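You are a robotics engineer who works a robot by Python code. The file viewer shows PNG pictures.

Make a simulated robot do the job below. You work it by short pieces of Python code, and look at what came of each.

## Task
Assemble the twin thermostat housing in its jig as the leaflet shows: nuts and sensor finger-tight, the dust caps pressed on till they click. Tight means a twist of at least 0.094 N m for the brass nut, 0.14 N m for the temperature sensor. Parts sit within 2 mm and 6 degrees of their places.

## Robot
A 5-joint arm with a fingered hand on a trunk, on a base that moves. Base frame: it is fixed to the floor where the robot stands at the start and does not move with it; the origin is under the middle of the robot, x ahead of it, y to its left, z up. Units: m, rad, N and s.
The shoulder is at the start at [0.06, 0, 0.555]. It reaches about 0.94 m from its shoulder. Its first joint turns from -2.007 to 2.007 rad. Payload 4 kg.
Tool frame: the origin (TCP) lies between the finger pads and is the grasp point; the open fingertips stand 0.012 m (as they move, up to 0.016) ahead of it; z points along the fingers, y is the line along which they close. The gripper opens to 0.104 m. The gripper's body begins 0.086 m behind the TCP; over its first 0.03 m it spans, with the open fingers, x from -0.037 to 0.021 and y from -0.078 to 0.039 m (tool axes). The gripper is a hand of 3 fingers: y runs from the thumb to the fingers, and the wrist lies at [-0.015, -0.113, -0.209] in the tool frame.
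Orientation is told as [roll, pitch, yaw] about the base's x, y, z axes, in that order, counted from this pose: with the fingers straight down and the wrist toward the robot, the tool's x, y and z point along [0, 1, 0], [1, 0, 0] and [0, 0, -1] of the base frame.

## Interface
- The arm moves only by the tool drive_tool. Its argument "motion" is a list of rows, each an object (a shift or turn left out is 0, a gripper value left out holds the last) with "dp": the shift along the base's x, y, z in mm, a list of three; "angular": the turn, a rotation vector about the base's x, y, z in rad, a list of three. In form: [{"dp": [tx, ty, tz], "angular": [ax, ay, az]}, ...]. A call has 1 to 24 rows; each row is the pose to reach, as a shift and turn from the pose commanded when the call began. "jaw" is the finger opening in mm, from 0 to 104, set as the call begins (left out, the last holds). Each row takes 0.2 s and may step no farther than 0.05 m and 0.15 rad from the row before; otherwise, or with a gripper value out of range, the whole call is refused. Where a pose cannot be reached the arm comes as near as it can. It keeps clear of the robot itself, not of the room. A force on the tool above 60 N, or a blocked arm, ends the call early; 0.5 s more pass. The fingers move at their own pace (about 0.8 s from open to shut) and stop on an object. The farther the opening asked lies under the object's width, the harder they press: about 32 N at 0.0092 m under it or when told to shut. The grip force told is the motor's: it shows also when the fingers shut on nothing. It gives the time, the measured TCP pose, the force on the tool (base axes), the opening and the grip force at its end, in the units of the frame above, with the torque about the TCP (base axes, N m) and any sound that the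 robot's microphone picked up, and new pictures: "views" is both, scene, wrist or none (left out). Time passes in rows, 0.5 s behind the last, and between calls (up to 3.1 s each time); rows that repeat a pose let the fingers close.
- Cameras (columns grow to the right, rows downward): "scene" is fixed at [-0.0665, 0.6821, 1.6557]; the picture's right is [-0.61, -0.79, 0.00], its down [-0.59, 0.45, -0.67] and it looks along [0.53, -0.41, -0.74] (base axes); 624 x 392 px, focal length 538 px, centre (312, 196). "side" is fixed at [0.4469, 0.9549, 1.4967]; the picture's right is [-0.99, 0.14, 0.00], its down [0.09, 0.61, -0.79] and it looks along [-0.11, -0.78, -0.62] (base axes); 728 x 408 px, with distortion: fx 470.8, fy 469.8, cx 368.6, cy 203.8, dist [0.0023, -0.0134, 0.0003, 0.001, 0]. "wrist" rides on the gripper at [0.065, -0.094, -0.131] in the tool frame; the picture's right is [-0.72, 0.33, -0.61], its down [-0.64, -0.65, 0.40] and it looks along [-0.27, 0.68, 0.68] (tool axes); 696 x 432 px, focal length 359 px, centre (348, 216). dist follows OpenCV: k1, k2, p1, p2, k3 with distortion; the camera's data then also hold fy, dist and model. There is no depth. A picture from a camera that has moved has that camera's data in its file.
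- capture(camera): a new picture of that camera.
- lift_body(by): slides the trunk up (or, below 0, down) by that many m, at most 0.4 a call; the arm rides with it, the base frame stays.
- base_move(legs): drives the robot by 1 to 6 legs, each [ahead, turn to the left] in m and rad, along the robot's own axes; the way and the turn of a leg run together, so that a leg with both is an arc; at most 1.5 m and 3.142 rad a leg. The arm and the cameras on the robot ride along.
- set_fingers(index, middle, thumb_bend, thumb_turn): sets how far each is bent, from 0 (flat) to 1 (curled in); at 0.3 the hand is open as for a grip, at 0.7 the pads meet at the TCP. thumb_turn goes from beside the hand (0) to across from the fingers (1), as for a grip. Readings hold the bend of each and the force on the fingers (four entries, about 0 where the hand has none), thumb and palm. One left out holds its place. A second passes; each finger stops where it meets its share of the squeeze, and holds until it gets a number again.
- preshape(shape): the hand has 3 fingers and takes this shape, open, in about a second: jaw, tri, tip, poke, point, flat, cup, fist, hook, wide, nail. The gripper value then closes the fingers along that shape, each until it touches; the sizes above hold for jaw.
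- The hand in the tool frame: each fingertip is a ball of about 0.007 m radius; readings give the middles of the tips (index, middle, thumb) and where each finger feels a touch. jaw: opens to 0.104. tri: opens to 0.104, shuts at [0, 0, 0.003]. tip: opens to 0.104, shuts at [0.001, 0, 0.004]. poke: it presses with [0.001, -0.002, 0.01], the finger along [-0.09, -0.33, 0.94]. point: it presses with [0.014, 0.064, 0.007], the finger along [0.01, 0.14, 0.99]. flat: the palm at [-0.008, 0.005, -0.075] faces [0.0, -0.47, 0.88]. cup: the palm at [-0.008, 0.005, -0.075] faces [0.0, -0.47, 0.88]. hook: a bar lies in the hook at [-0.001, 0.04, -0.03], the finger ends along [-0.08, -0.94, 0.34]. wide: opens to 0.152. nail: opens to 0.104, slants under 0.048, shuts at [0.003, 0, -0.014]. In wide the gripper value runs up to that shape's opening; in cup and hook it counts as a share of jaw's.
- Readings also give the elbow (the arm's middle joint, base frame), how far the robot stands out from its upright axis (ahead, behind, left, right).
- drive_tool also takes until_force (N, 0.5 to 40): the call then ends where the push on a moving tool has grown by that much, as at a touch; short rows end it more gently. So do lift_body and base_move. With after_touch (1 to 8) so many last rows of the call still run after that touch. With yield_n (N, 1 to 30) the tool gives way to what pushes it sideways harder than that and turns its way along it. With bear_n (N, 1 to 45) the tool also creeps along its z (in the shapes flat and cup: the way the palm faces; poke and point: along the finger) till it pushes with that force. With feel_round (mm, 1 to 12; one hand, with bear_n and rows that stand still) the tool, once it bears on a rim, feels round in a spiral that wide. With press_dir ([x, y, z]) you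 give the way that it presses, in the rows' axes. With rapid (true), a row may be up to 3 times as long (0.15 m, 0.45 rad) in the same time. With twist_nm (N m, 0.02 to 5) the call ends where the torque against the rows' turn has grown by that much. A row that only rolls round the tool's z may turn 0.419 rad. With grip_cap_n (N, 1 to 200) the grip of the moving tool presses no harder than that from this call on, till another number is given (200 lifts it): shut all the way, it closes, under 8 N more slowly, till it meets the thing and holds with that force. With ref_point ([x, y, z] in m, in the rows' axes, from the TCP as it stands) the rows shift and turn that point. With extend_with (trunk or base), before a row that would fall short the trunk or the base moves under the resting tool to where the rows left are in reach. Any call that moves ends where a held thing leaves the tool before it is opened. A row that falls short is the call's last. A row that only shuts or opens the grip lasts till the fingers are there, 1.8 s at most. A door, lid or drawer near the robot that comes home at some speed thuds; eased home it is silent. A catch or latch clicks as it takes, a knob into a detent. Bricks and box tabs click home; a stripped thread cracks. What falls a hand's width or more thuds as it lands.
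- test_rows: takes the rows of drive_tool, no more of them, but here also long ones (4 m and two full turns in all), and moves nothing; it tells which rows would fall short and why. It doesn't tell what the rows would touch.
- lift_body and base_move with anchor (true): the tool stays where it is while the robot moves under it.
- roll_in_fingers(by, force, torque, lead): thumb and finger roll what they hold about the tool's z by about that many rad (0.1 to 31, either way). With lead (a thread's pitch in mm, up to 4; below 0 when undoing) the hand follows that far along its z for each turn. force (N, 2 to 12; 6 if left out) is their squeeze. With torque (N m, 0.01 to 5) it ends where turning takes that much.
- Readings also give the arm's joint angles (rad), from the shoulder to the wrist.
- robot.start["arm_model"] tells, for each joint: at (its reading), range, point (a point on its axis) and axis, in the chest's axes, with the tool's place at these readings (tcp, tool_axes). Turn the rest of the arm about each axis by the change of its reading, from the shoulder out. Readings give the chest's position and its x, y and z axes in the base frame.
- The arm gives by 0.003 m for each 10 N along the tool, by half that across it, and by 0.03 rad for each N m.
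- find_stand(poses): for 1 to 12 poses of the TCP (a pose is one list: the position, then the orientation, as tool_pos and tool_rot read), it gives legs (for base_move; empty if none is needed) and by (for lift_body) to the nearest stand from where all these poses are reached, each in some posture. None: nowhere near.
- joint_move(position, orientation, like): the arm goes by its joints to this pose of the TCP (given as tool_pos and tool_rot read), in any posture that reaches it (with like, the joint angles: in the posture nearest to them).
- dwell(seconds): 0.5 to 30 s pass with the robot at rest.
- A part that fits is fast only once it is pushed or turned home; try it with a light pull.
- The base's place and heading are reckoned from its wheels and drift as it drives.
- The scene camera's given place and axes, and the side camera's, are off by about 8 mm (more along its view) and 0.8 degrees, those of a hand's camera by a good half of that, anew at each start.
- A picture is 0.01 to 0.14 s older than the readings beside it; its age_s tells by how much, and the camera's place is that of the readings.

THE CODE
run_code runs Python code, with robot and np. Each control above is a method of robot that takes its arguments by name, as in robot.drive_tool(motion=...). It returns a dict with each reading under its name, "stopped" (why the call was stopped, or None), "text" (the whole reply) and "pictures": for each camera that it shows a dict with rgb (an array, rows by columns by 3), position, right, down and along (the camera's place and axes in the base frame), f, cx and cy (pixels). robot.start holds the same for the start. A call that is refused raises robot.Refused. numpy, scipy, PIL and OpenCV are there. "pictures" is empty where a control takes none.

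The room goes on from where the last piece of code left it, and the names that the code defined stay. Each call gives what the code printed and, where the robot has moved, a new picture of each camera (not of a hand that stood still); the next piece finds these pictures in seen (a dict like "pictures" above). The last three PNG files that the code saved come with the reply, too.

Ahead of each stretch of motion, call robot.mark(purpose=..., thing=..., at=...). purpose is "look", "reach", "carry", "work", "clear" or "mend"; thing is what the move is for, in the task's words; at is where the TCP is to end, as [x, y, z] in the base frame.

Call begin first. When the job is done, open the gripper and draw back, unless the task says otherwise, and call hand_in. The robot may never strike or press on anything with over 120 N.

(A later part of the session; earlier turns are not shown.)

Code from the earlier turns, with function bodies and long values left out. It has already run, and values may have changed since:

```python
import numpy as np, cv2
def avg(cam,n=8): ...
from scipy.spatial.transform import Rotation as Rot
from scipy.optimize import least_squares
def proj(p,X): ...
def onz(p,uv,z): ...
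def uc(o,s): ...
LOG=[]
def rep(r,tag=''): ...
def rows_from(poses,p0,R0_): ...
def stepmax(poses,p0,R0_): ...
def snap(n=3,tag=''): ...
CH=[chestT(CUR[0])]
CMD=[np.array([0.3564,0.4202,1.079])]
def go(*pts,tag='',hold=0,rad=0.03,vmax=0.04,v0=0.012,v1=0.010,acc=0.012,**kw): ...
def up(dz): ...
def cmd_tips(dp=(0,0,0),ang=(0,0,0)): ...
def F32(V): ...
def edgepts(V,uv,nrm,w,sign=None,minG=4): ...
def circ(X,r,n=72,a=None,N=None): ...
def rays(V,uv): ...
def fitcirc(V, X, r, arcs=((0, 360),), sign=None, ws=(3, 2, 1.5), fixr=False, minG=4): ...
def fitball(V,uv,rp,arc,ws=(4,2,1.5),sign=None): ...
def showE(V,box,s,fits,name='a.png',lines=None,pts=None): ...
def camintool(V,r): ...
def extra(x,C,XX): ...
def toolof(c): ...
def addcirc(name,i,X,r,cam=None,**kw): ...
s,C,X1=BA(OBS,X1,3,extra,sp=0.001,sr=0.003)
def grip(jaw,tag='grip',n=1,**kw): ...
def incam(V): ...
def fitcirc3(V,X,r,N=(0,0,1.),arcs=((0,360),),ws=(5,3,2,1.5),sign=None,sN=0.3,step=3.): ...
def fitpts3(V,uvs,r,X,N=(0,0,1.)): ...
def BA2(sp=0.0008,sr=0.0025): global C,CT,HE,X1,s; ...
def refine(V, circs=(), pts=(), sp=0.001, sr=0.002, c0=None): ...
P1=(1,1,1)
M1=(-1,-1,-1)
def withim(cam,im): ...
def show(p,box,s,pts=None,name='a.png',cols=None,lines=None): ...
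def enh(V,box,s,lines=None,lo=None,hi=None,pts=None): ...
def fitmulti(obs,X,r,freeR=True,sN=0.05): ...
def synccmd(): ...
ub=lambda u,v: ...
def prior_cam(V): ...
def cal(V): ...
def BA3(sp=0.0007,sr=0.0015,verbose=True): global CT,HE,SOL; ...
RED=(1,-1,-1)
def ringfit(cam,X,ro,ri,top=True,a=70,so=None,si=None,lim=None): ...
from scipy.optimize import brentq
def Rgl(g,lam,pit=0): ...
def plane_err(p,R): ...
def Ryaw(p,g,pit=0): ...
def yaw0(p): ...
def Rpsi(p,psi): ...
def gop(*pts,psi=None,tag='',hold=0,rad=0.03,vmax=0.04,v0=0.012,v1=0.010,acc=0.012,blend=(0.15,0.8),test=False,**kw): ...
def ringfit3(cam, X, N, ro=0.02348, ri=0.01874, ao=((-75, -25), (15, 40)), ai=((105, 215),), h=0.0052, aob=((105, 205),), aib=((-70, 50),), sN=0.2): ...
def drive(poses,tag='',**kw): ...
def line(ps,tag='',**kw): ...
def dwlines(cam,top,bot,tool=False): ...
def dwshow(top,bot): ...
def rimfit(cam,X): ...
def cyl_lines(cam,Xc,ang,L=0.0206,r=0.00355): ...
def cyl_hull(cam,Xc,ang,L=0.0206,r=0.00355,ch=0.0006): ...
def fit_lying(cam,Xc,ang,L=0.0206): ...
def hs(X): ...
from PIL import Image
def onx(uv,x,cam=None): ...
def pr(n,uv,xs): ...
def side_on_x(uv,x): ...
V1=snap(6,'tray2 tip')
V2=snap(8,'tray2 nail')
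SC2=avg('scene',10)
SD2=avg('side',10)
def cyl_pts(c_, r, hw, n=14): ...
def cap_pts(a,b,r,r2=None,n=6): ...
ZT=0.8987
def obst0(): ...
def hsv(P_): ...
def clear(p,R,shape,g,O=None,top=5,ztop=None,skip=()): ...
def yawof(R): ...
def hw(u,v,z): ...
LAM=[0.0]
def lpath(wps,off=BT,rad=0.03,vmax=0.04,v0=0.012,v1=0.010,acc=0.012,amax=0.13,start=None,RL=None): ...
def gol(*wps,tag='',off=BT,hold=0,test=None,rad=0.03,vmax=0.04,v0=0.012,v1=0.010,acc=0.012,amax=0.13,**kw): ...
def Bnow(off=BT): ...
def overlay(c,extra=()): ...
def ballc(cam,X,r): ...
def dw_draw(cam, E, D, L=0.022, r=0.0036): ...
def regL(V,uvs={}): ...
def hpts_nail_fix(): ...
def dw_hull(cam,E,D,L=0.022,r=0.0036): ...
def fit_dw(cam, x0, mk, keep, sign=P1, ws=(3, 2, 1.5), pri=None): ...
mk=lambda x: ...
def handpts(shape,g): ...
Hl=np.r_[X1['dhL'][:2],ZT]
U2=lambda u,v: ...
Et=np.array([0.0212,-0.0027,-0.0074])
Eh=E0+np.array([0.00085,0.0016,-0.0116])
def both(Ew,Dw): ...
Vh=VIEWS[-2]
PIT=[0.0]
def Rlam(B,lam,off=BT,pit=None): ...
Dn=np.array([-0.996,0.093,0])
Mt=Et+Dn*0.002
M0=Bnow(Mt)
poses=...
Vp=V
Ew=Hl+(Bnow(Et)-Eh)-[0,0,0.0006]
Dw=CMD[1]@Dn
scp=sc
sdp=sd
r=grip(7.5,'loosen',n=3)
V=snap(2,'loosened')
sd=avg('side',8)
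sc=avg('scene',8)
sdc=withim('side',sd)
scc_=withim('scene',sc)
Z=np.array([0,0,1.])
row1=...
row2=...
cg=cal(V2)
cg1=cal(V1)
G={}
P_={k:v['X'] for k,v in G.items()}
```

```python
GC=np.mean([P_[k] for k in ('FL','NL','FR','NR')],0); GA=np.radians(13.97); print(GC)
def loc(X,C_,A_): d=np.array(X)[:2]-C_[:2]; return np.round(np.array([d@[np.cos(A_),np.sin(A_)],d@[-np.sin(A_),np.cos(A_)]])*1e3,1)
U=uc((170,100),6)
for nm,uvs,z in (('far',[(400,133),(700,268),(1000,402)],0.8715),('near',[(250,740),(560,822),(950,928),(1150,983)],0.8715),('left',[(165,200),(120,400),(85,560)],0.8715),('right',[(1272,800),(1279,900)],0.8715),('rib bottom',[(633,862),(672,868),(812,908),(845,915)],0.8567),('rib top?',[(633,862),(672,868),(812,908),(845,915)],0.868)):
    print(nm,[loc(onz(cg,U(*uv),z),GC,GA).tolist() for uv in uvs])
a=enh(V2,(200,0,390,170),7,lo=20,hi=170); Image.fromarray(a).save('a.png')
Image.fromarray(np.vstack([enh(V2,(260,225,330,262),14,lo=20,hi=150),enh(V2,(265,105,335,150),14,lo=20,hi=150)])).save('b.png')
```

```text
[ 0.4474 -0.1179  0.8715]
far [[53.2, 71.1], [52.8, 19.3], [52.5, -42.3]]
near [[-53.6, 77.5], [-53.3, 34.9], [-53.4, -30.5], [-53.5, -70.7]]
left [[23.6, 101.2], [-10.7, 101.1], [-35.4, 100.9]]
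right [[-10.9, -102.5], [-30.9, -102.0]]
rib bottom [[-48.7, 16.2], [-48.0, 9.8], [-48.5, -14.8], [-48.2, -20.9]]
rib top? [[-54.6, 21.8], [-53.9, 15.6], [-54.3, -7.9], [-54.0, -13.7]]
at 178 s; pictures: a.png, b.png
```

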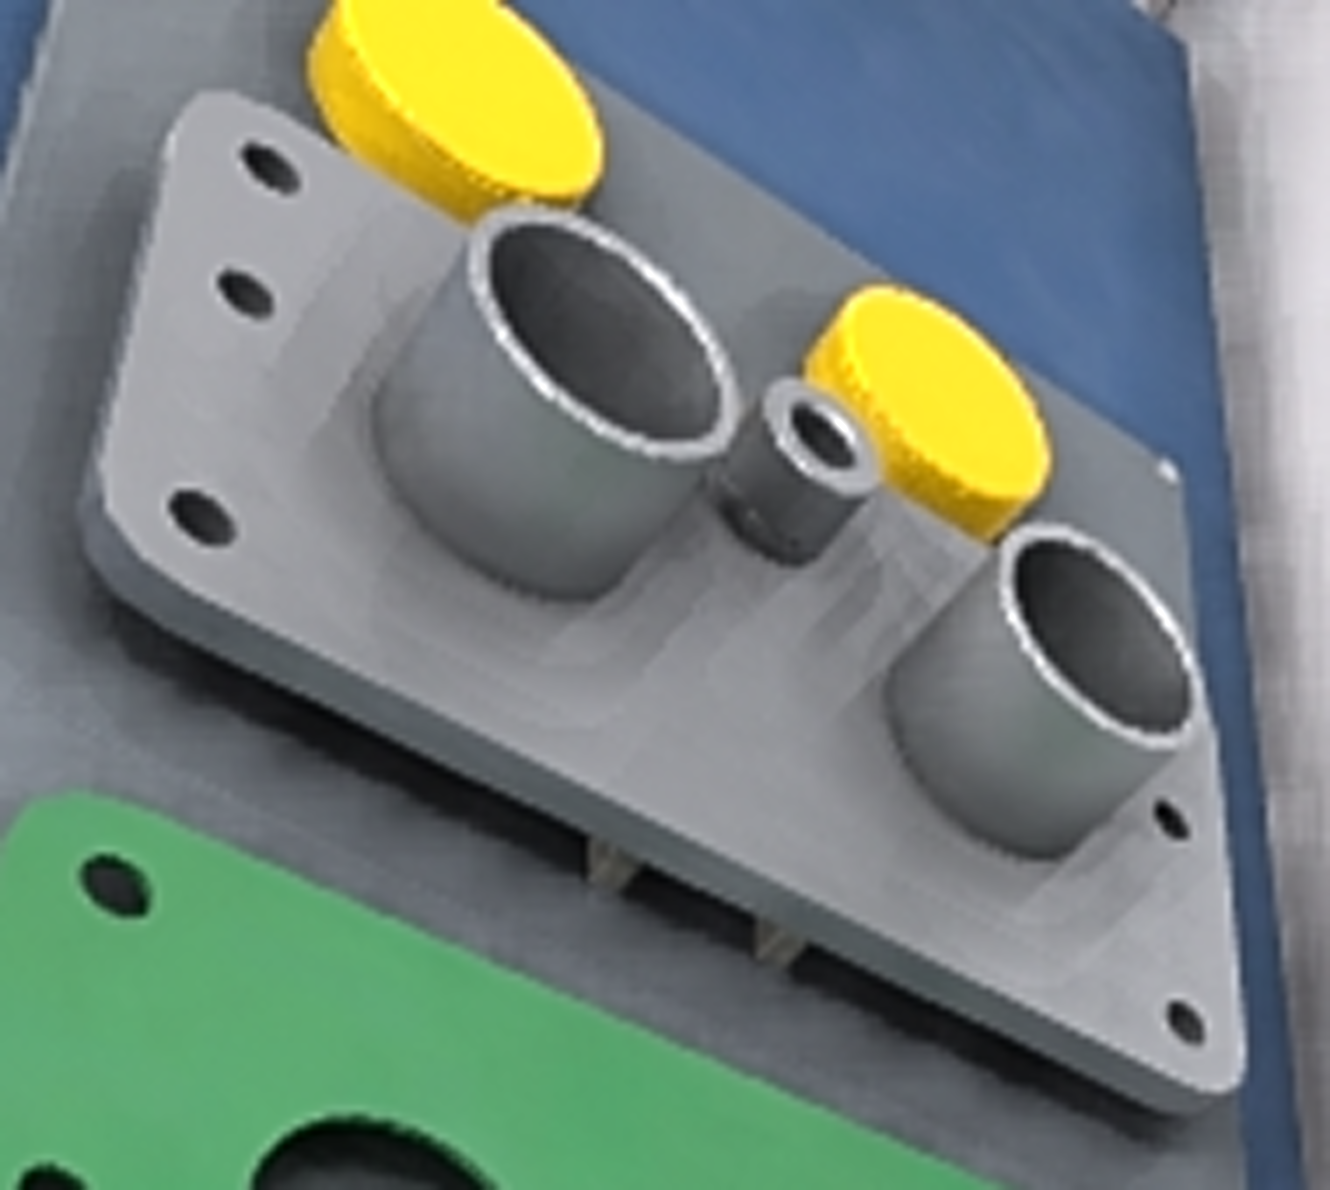

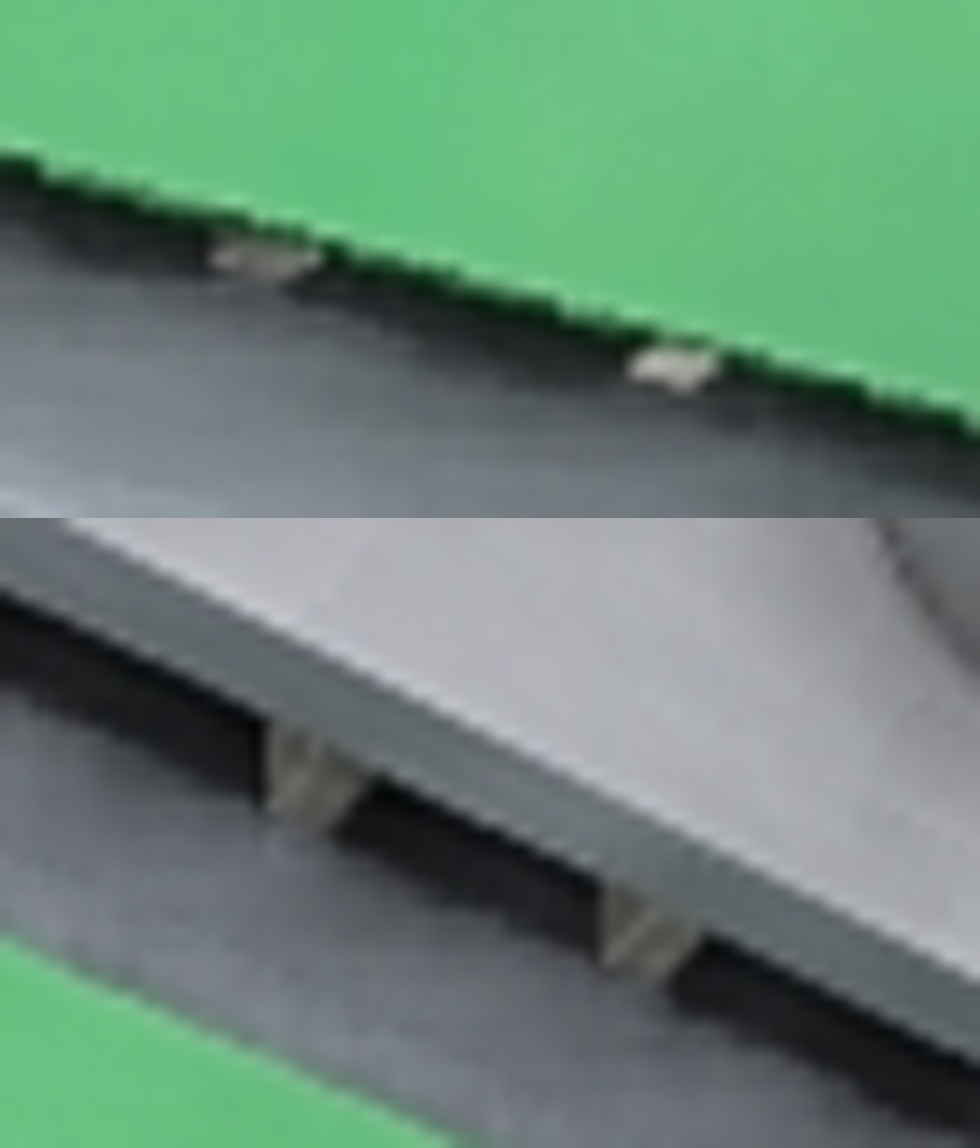

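```python
GT=np.array([-0.0012,0,0.003])   # pinch centre of the wide grip
def lam_for(B,yaw,off): return brentq(lambda l:np.radians(yawof(Rlam(B,l,off,0.0)[1]))-yaw,-1.0,1.0)
lg=lam_for(np.r_[GC[:2],0.8705],GA,GT); print('lean',np.degrees(lg))
P0=PIT[0]; RLp=lambda B,l,off:Rlam(B,l,off,P0*np.clip((np.degrees(l)-55)/28,0,1))
B0=Bnow(GT)
w=[(B0+[0,0,0.05],86),(np.array([0.40,0.17,0.985]),60),(np.array([0.44,-0.06,0.975]),25),(np.r_[GC[:2],0.935],np.degrees(lg))]
poses,L=lpath(w,GT,rad=0.03,vmax=0.04,v0=0.008,v1=0.012,acc=0.010,amax=0.14,RL=RLp)
print(len(poses),stepmax(poses,*CMD),robot.test_rows(motion=rows_from(poses,*CMD))['text'][:120])
O=obst0()+[('dwL',X1['dhL'][:2],0.0038,0.9118)]
print([(round(np.degrees(l)),)+clear(p,R,'nail',14,O=O,top=1)[0] for (p,R),l in zip(poses,L)][:10])
```

```text
lean 18.630796927788555
20 (np.float64(0.02550002299875044), 0.11130032234107741) every row is in reach
fingertips at the last pose, as now bent (base frame): [[0.456, -0.107, 0.95], [0.441, -0.111, 0.9
[(86, 8.7, 'tprox', 'studNL'), (85, 22.5, 'tIP', 'studNL'), (81, 37.9, 'iPIP', 'studNL'), (76, 45.8, 'iPIP', 'studNL'), (70, 55.2, 'iPIP', 'studNL'), (64, 60.7, 'iDIP', 'knobL'), (59, 68.0, 'iDIP', 'knobL'), (55, 67.1, 'tIP', 'studNR'), (51, 62.8, 'ttip', 'studNR'), (47, 61.3, 'ttip', 'studNR')]
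at 178 s; pictures: scene, wrist, side
```

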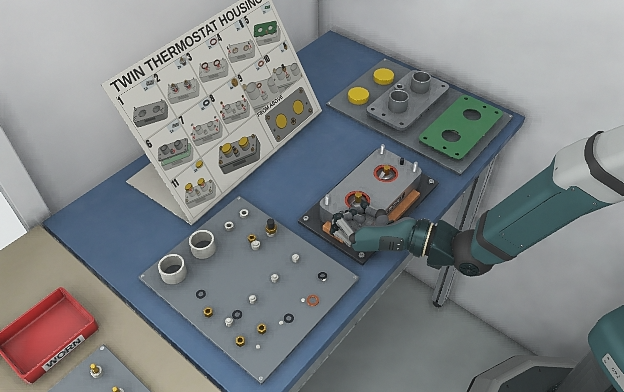

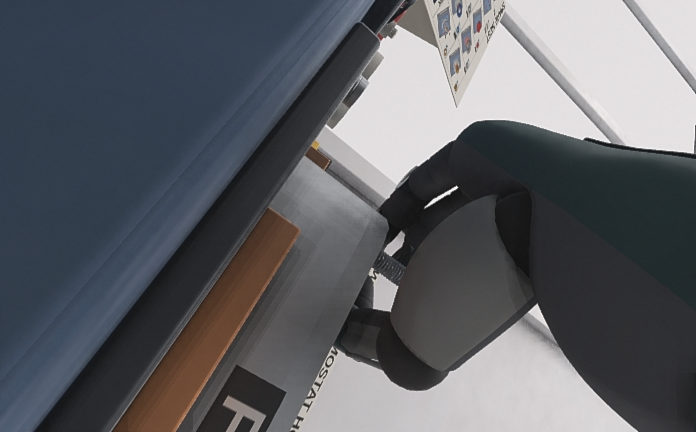

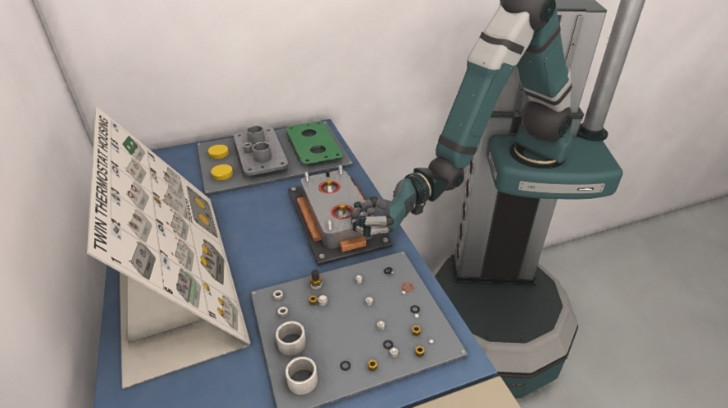

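```python
robot.mark(purpose='clear',thing='dowel pin',at=[float(x) for x in poses[7][0]])
LAM[0]=L[7]; PIT[0]=0.0
r=drive(poses[:8],'rise',jaw=22); print(r['fingertips']); rest=poses[8:]
V=snap(6,'dowel L in'); V['ch']=CH[0]; c=cal(V); sd=avg('side',8); sc=avg('scene',8)
sdc=withim('side',sd); scc_=withim('scene',sc); HR=np.r_[X1['dhR'][:2],ZT]
uv=proj(c,Hl)[0].astype(int); print(uv)
ims=[]
for cam in (scc_,sdc):
    for H_ in (Hl,HR):
        u,v=proj(cam,H_+[0,0,0.006])[0].round().astype(int); ims.append(enh(cam,(u-10,v-10,u+10,v+10),16,lo=10,hi=200,lines=dw_draw(cam,H_,Z,L=0.013,r=0.0038)))
Image.fromarray(np.hstack(ims)).save('b.png')
Image.fromarray(show(V,(max(uv[0]-70,0),max(uv[1]-70,0),uv[0]+110,uv[1]+110),5,name=None,lines=overlay(c,dw_draw(c,Hl,Z,L=0.013,r=0.0038)))).save('a.png')
```

```text
rise | clock=180.4 pos=[0.4026, 0.1371, 0.9861] rot=[-0.96, 0.001, 1.165] force=[-0.5, 0.1, -0.4] torque=[0.03, 0.0, -0.02] gap=0.0218 grip=0.1  
    joints allow a turn about the tool's z of: [0.0, 0.0]
[[0.0017, 0.0181, -0.014], [-0.009, -0.0047, -0.0471], [0.0029, -0.0195, -0.0151]]
[275  12]
at 180 s; pictures: scene, wrist, side, b.png, a.png
```

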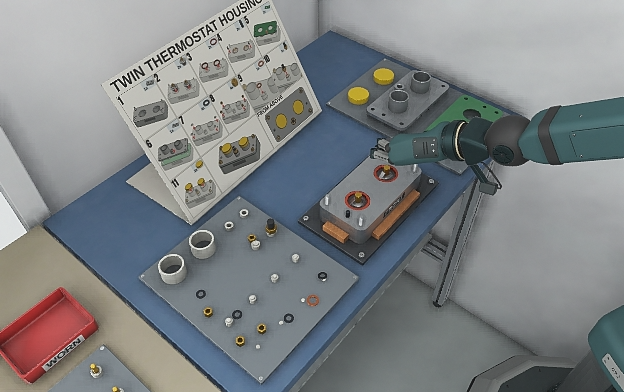

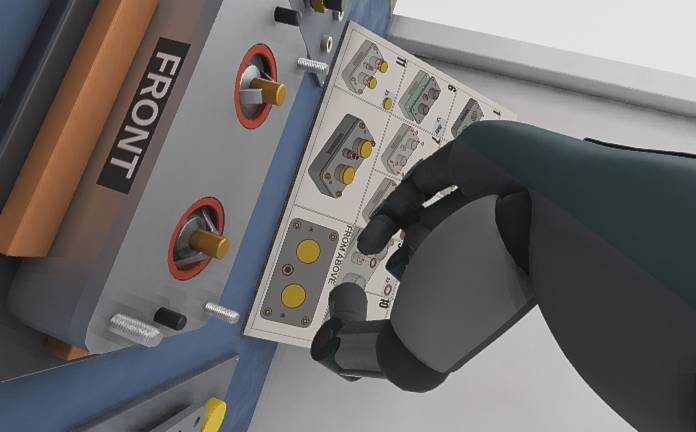

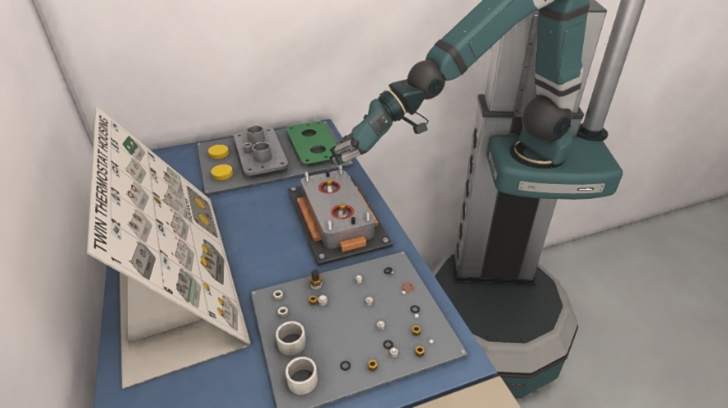

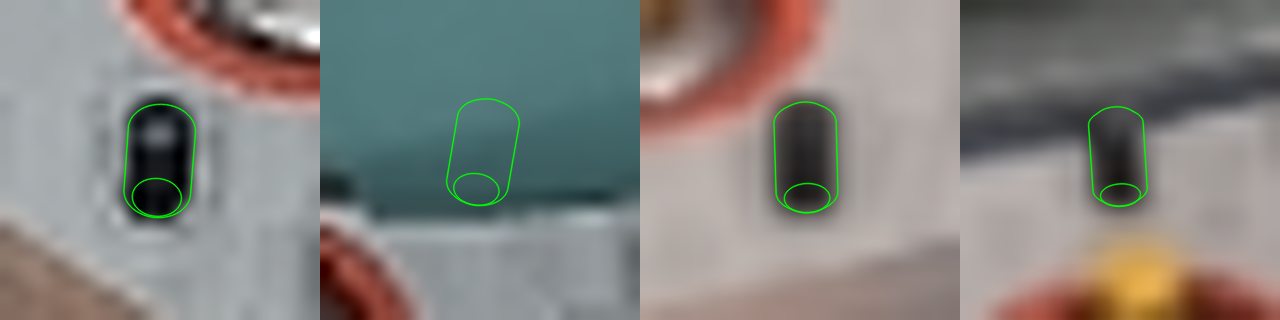

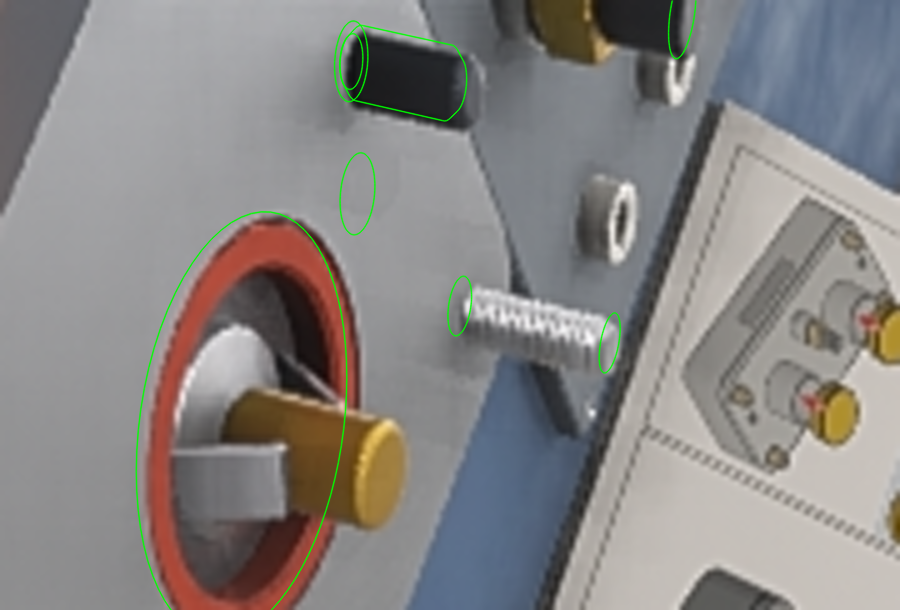

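```python
c=refine(V,circs=[(np.r_[X1['boreL'][:2],ZT],0.0239,((0,360),),None),(np.r_[X1['boreR'][:2],ZT],0.0239,((0,360),),None)],sp=0.002,sr=0.005); print(c['dx']*1e3,c['res'])
ims=[]
for H_ in (Hl,HR):
    u,v=proj(c,H_+[0,0,0.006])[0].round().astype(int); v=max(v,22); ims.append(enh(c,(u-30,v-22,u+30,v+22),11,lo=10,hi=200,lines=dw_draw(c,H_+[0,0,0.0135],-Z,L=0.0135,r=0.0038)+[proj(c,circ(H_,0.00405))]))
i2=[]
for k in ('studFL','studNR'):
    u,v=proj(c,X1[k]-[0,0,0.011])[0].round().astype(int); i2.append(enh(c,(u-30,v-22,u+30,v+22),11,lo=10,hi=240,lines=dw_draw(c,X1[k],-Z,L=0.0225,r=0.0039)))
Image.fromarray(np.vstack([np.hstack(ims),np.hstack(i2)])).save('a.png')
```

```text
[-0.0896  1.0198  0.0825 -2.2289  8.6414 -3.8449] 0.3981521093264264
at 180 s; pictures: a.png
```

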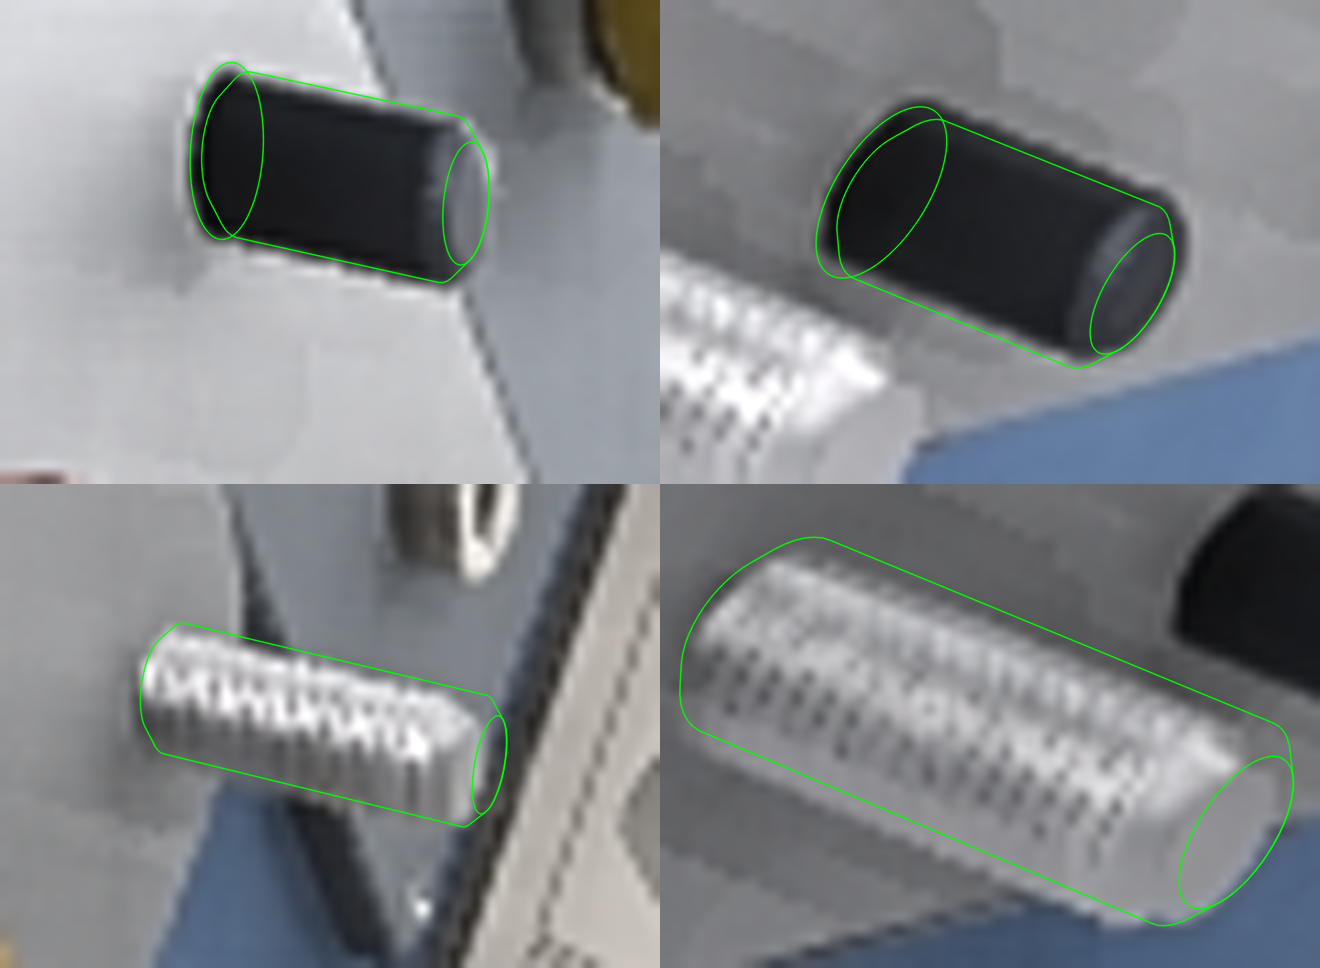

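```python
robot.mark(purpose='reach',thing='gasket',at=[float(GC[0]),float(GC[1]),0.872])
w=[(np.array([0.44,-0.05,0.975]),25),(np.r_[GC[:2],0.925],np.degrees(lg))]
r=gol(*w,tag='over gasket',off=GT,jaw=100,grip_cap_n=14,v0=0.015)
r=rep(robot.preshape(shape='wide'),'wide'); print(r['fingertips'],r['bend'])
V=snap(6,'over gasket'); V['ch']=CH[0]
```

```text
over gasket | clock=183.4 pos=[0.4458, -0.1175, 0.9272] rot=[-0.326, -0.004, 0.244] force=[0.5, 0.2, -0.3] torque=[0.03, 0.0, 0.02] gap=0.0904 grip=0.0  
    joints allow a turn about the tool's z of: [0.0, 0.0]
wide | clock=184.3 pos=[0.4457, -0.1178, 0.9275] rot=[-0.329, -0.002, 0.245] force=[0.2, 0.5, -0.4] torque=[0.01, -0.03, -0.01] gap=0.1485 grip=0.1  
[[0.0062, 0.0818, -0.0123], [-0.0109, 0.077, -0.0104], [-0.0003, -0.0826, -0.0138]] [0.15, 0.2, 0.0, 1.0]
at 184 s; pictures: scene, wrist, side
```

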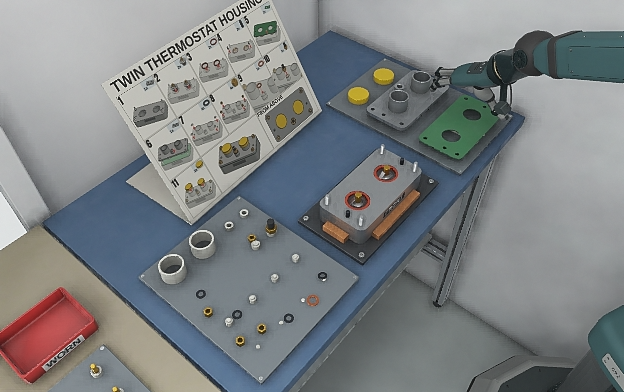

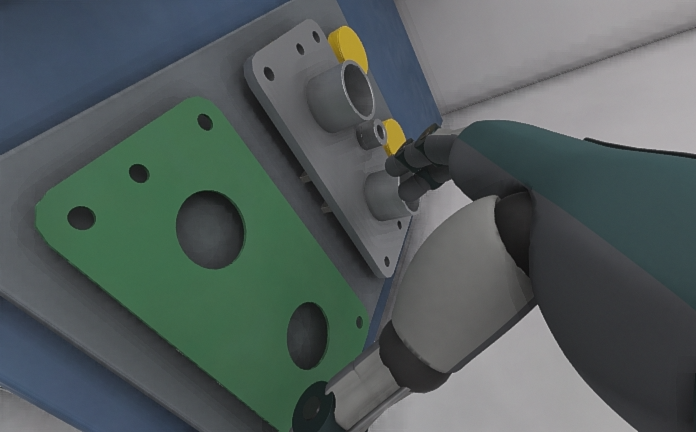

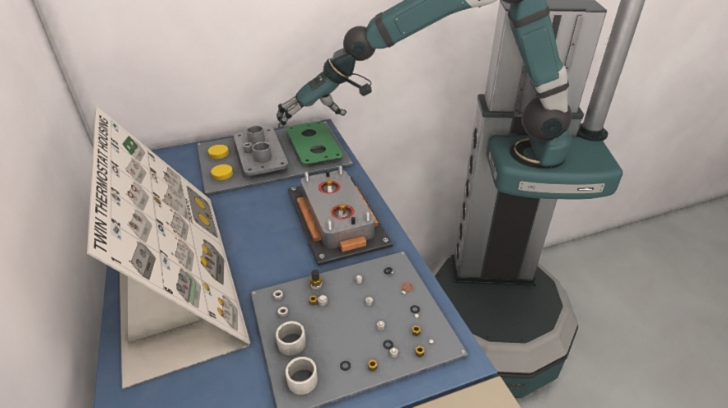

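```python
GH={'FL':(38.8,87.6,4.5),'NL':(-38.8,87.6,4.5),'dL':(-8.9,87.6,4.2),'FR':(38.8,-87.6,4.5),'NR':(-38.8,-87.6,4.5),'dR':(-8.9,-87.6,4.2),'bL':(0,45.8,20.15),'bR':(0,-45.8,20.15)}
def Rz(a): return Rot.from_rotvec([0,0,a]).as_matrix()
def plate_lines(cam,T,H):
    a=np.linspace(0,2*np.pi,50); return [proj(cam,T[0]+(np.c_[h[0]+h[2]*np.cos(a),h[1]+h[2]*np.sin(a),0*a+(h[3] if len(h)>3 else 0)]*1e-3)@T[1].T) for h in H.values()]
def fit_plate(cam,T,H,use,sign=P1,ws=(4,2.5,1.5),sp=0.01,sr=0.05,arcs={},lines=(),dof=None):
    # T=(centre,R) in the camera's frame of reference; lines: ((u0,v0),(u1,v1),sign) outer edges, inside on the left
    x=np.zeros(7); mk=lambda x:(T[0]+x[:3]*1e-3,Rot.from_rotvec(x[3:6]*1e-2).as_matrix()@T[1]); sp=np.ones(3)*sp; sr=np.ones(3)*sr
    for w_ in ws:
        t,R=mk(x); Es=[]
        for k in use:
            h=H[k]; a=np.radians(np.concatenate([np.arange(p,q,4. if h[2]>8 else 8.) for p,q in arcs.get(k,((0,360),))])); z=h[3] if len(h)>3 else 0
            cp=lambda a:proj(cam,t+(np.c_[h[0]+h[2]*np.cos(a),h[1]+h[2]*np.sin(a),0*a+z]*1e-3)@R.T); uv=cp(a); tg=cp(a+.01)-uv; n=np.c_[tg[:,1],-tg[:,0]]; n/=np.linalg.norm(n,axis=1)[:,None]
            n*=np.sign(((uv-proj(cam,t+R@np.array([h[0],h[1],z])*1e-3))*n).sum(1))[:,None]
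            E,ok=edgepts(cam,uv,n,w_,sign[k] if isinstance(sign,dict) else sign); Es.append((h,z,E[ok],rays(cam,E[ok])))
        def f(x):
            t,R=mk(x); res=[x[:3]*1e-3/sp,x[3:6]*1e-2/sr,[x[6]/0.3]]; o=R.T@(cam['position']-t)
            for h,z,E,D in Es:
                d=D@R; s=(z*1e-3-o[2])/d[:,2]; Q=(o+d*s[:,None])*1e3; res.append((np.hypot(Q[:,0]-h[0],Q[:,1]-h[1])-h[2]-x[6])/(s*1e3/359*0.5))
            return np.concatenate(res)
        so=least_squares(f,x,loss='soft_l1'); x=so.x
    return mk(x),np.vstack([e[2] for e in Es]),np.median(abs(so.fun[7:]))*0.5,x
GREEN=np.array([-1,2,-1.]); print(P1,M1,RED)
c=cal(V); Tg,Ee,mad,x=fit_plate(c,(GC,Rz(GA)),GH,('FL','NL','dL','FR','bL','bR'),sp=(0.005,0.005,0.002),sr=(0.01,0.01,0.03))
print(Tg[0],Rot.from_matrix(Tg[1]).as_rotvec(degrees=True),mad,x)
pa,Ra=toolof(c); print('TCP',pa,(pa-CMD[0])*1e3,'yaw',yawof(Ra),'pinch',pa+Ra@GT, loc(pa+Ra@GT,Tg[0],GA))
Image.fromarray(show(V,(20,80,420,400),3,name=None,lines=plate_lines(c,Tg,GH))).save('a.png')
```

```text
(1, 1, 1) (-1, -1, -1) (1, -1, -1)
[ 0.4476 -0.1181  0.8709] [-0.1461 -0.1759 13.8925] 0.11454765081392057 [ 0.1916 -0.1767 -0.6178 -0.2153 -0.3349 -0.1352  0.0783]
TCP [ 0.4459 -0.1173  0.9277] [-0.9579 -1.4383  0.2157] yaw 13.990107376672457 pinch [ 0.4464 -0.1194  0.9252] [-1.4 -1. ]
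at 184 s; pictures: a.png
```

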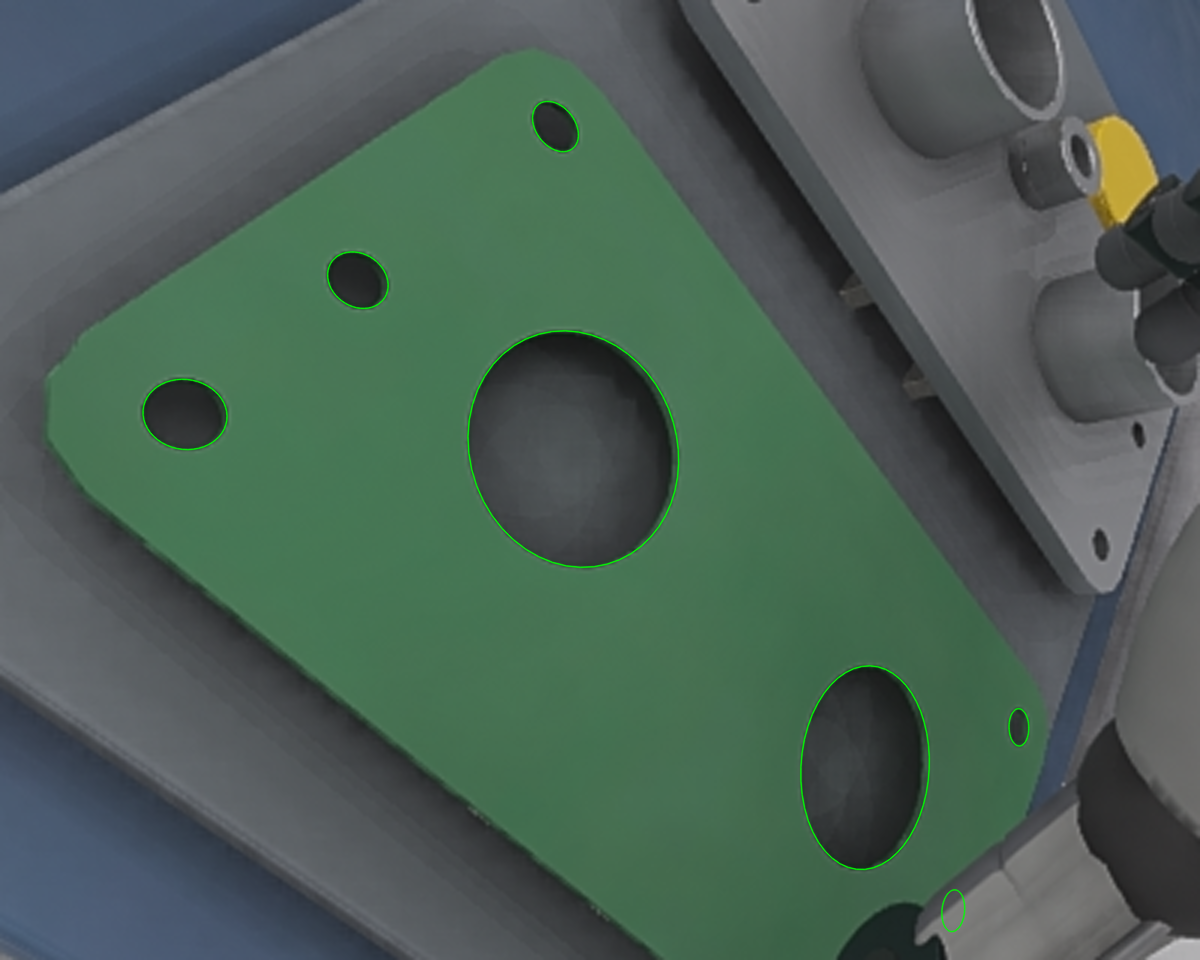

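```python
GC=Tg[0]; err=pa-CMD[0]
tg=np.r_[GC[:2],GC[2]-0.0007]-err
r=gol((tg+[0,0,0.025],np.degrees(lg)),(tg+[0,0,0.002],np.degrees(lg)),tag='down',off=GT,jaw=118,vmax=0.014,v0=0.008,v1=0.004,acc=0.005,hold=1); print(r['fingertips'],r['bend'])
V=snap(6,'gasket open'); V['ch']=CH[0]; ct=incam(V); pa,Ra=toolof(cal(V))
Tt,Ee,mad,x=fit_plate(ct,(Ra.T@(GC-pa),Ra.T@Tg[1]),GH,('FL','NL','dL','bL','bR'),sp=0.005,sr=0.02,arcs={'bR':((0,360),)}); print(mad,x)
print('tips in gasket frame',((np.array(r['fingertips'])-Tt[0])@Tt[1]*1e3).round(1).tolist())
Image.fromarray(show(V,(40,60,480,420),3,name=None,lines=plate_lines(ct,Tt,GH)+[ballc(ct,np.array(t),rr) for t,rr in zip(r['fingertips'],(0.0069,0.0069,0.0082))])).save('a.png')
```

```text
down | clock=186.0 pos=[0.4475, -0.1155, 0.8742] rot=[-0.326, -0.002, 0.245] force=[0.5, 0.5, 0.2] torque=[0.0, -0.01, 0.01] gap=0.1167 grip=0.0  
    joints allow a turn about the tool's z of: [0.0, 0.0]
[[0.0055, 0.0645, -0.0007], [-0.0114, 0.0644, 0.0019], [0.0, -0.0645, -0.0021]] [0.28, 0.27, 0.12, 0.98]
0.13303361575444567 [ 0.2745 -0.2485  0.0314  0.1542  0.2066 -0.0069  0.0975]
tips in gasket frame [[66.5, 7.5, 2.6], [66.5, -9.4, 5.5], [-62.5, 2.3, 5.6]]
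at 186 s; pictures: scene, wrist, side, a.png
```

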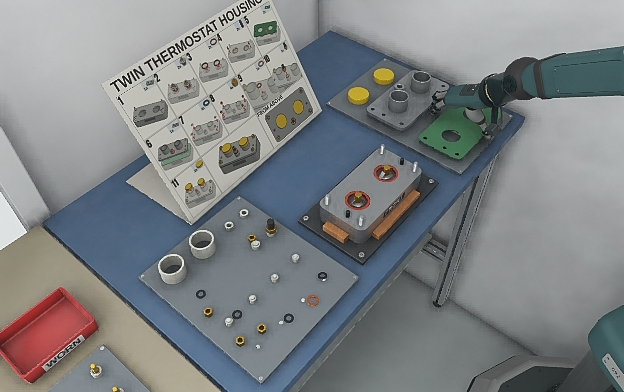

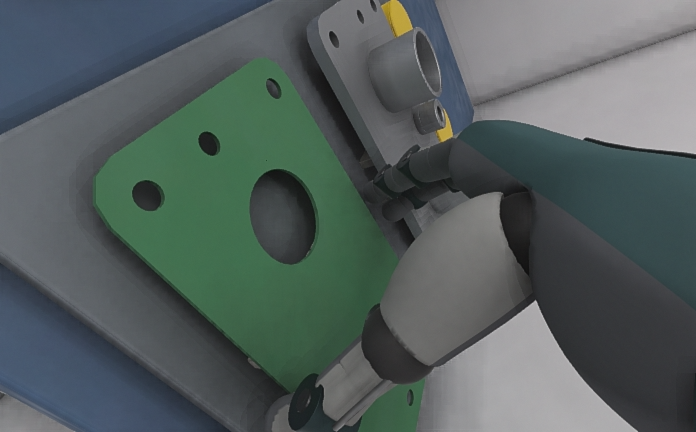

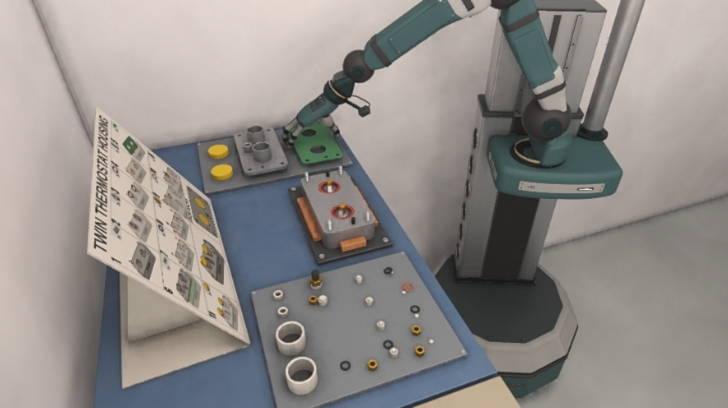

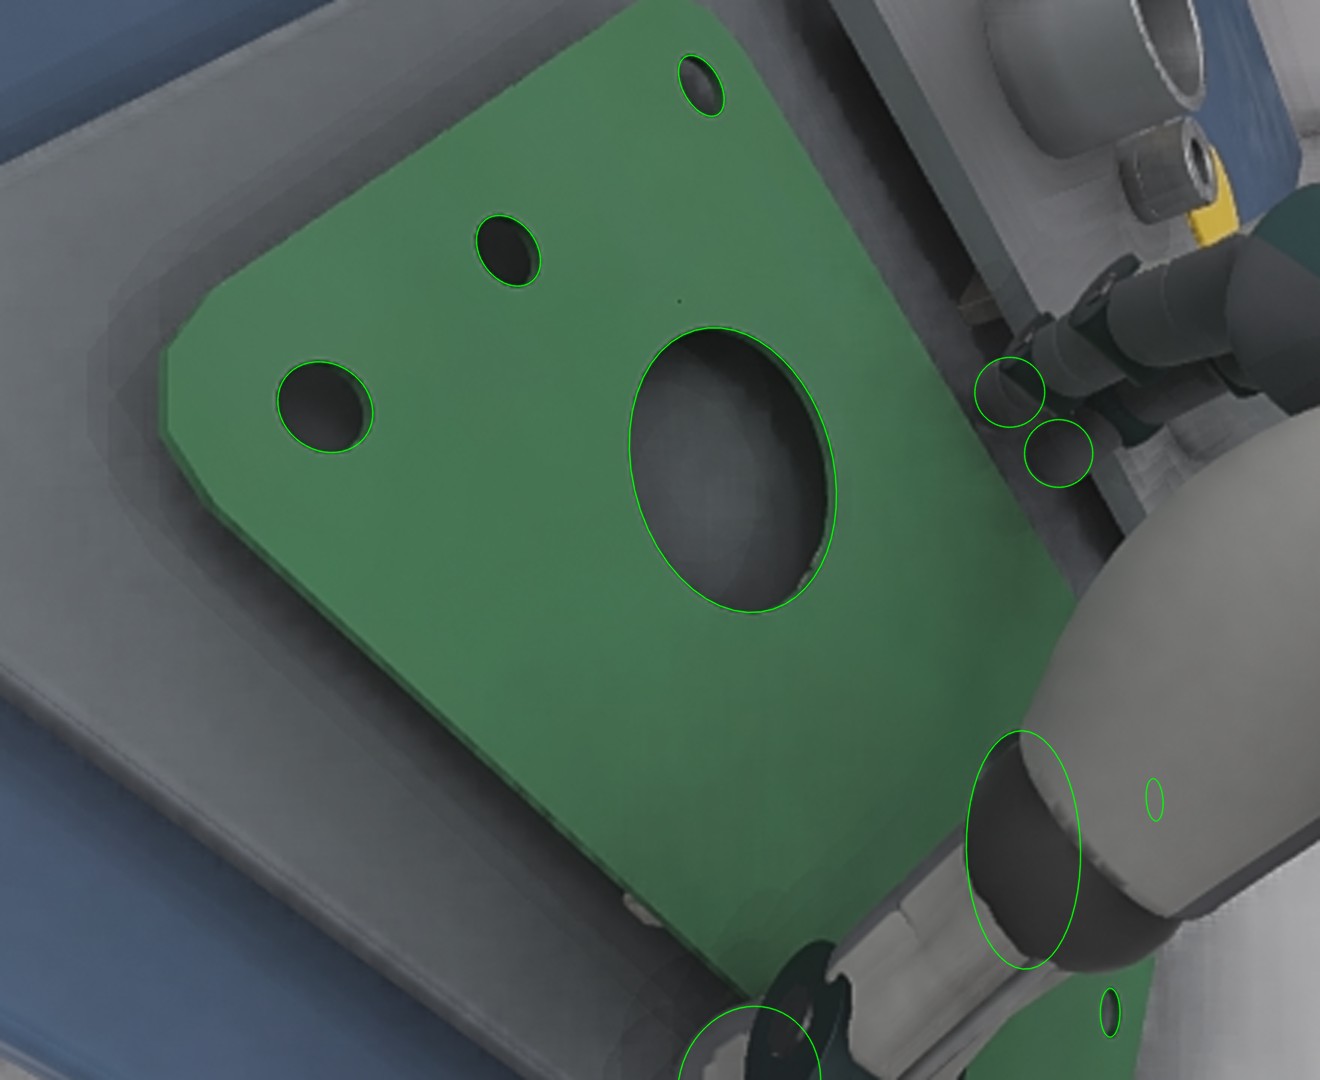

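```python
d=Rz(GA)@np.array([-0.0022,-0.0005,-0.0031])
B0=Bnow(GT); r=drive([Rlam(B0+d*k,LAM[0],GT) for k in (0.5,1,1)],'settle',until_force=3)
if not r['stopped']:
    r=grip(80,n=3,grip_cap_n=10)
V=snap(6,'gasket held'); V['ch']=CH[0]; ct=incam(V); pa,Ra=toolof(cal(V))
Tt,Ee,mad,x=fit_plate(ct,(Ra.T@(GC-pa),Ra.T@Tg[1]),GH,('FL','NL','dL','bL'),sp=0.005,sr=0.03); print(mad,x)
print('tips in gasket frame',((np.array(r['fingertips'])-Tt[0])@Tt[1]*1e3).round(1).tolist()); print('world',pa+Ra@Tt[0],Rot.from_matrix(Ra@Tt[1]).as_rotvec(degrees=True))
Image.fromarray(show(V,(40,40,480,432),3,name=None,lines=plate_lines(ct,Tt,GH)+[ballc(ct,np.array(t),rr) for t,rr in zip(r['fingertips'],(0.0069,0.0069,0.0082))])).save('a.png')
```

```text
settle | clock=186.8 pos=[0.4462, -0.1162, 0.8706] rot=[-0.326, -0.002, 0.243] force=[0.3, 0.4, 0.8] torque=[0.0, 0.02, 0.02] gap=0.1188 grip=0.1  
    joints allow a turn about the tool's z of: [0.0, 0.0]
grip | clock=188.2 pos=[0.4461, -0.1166, 0.873] rot=[-0.326, -0.002, 0.243] force=[-1.5, 0.9, 3.9] torque=[-0.02, 0.09, 0.01] gap=0.1 grip=10.5  
    mean force: [0.34, 0.21, 2.25]
    touch: [[0.0059, 0.0509, -0.0005], [-0.0104, 0.0508, 0.005], [-0.0006, -0.055, 0.0023]]
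    joints allow a turn about the tool's z of: [0.0, 0.0]
   tips [[0.0064, 0.0559, 0.0023], [-0.0105, 0.0543, 0.0043], [0.0005, -0.0603, 0.0014]] ff [5.9, 3.4, 0.0, 0.0, 10.0, 0.1]
0.11374772662547912 [-0.547  -2.7133  0.4919 -0.0344 -0.0289 -0.0903  0.0912]
tips in gasket frame [[57.9, 7.2, -2.0], [56.3, -9.4, 1.5], [-58.3, 1.9, 1.0]]
world [ 0.4451 -0.1194  0.8706] [-0.1623 -0.1801 13.9478]
at 188 s; pictures: scene, wrist, side, a.png
```

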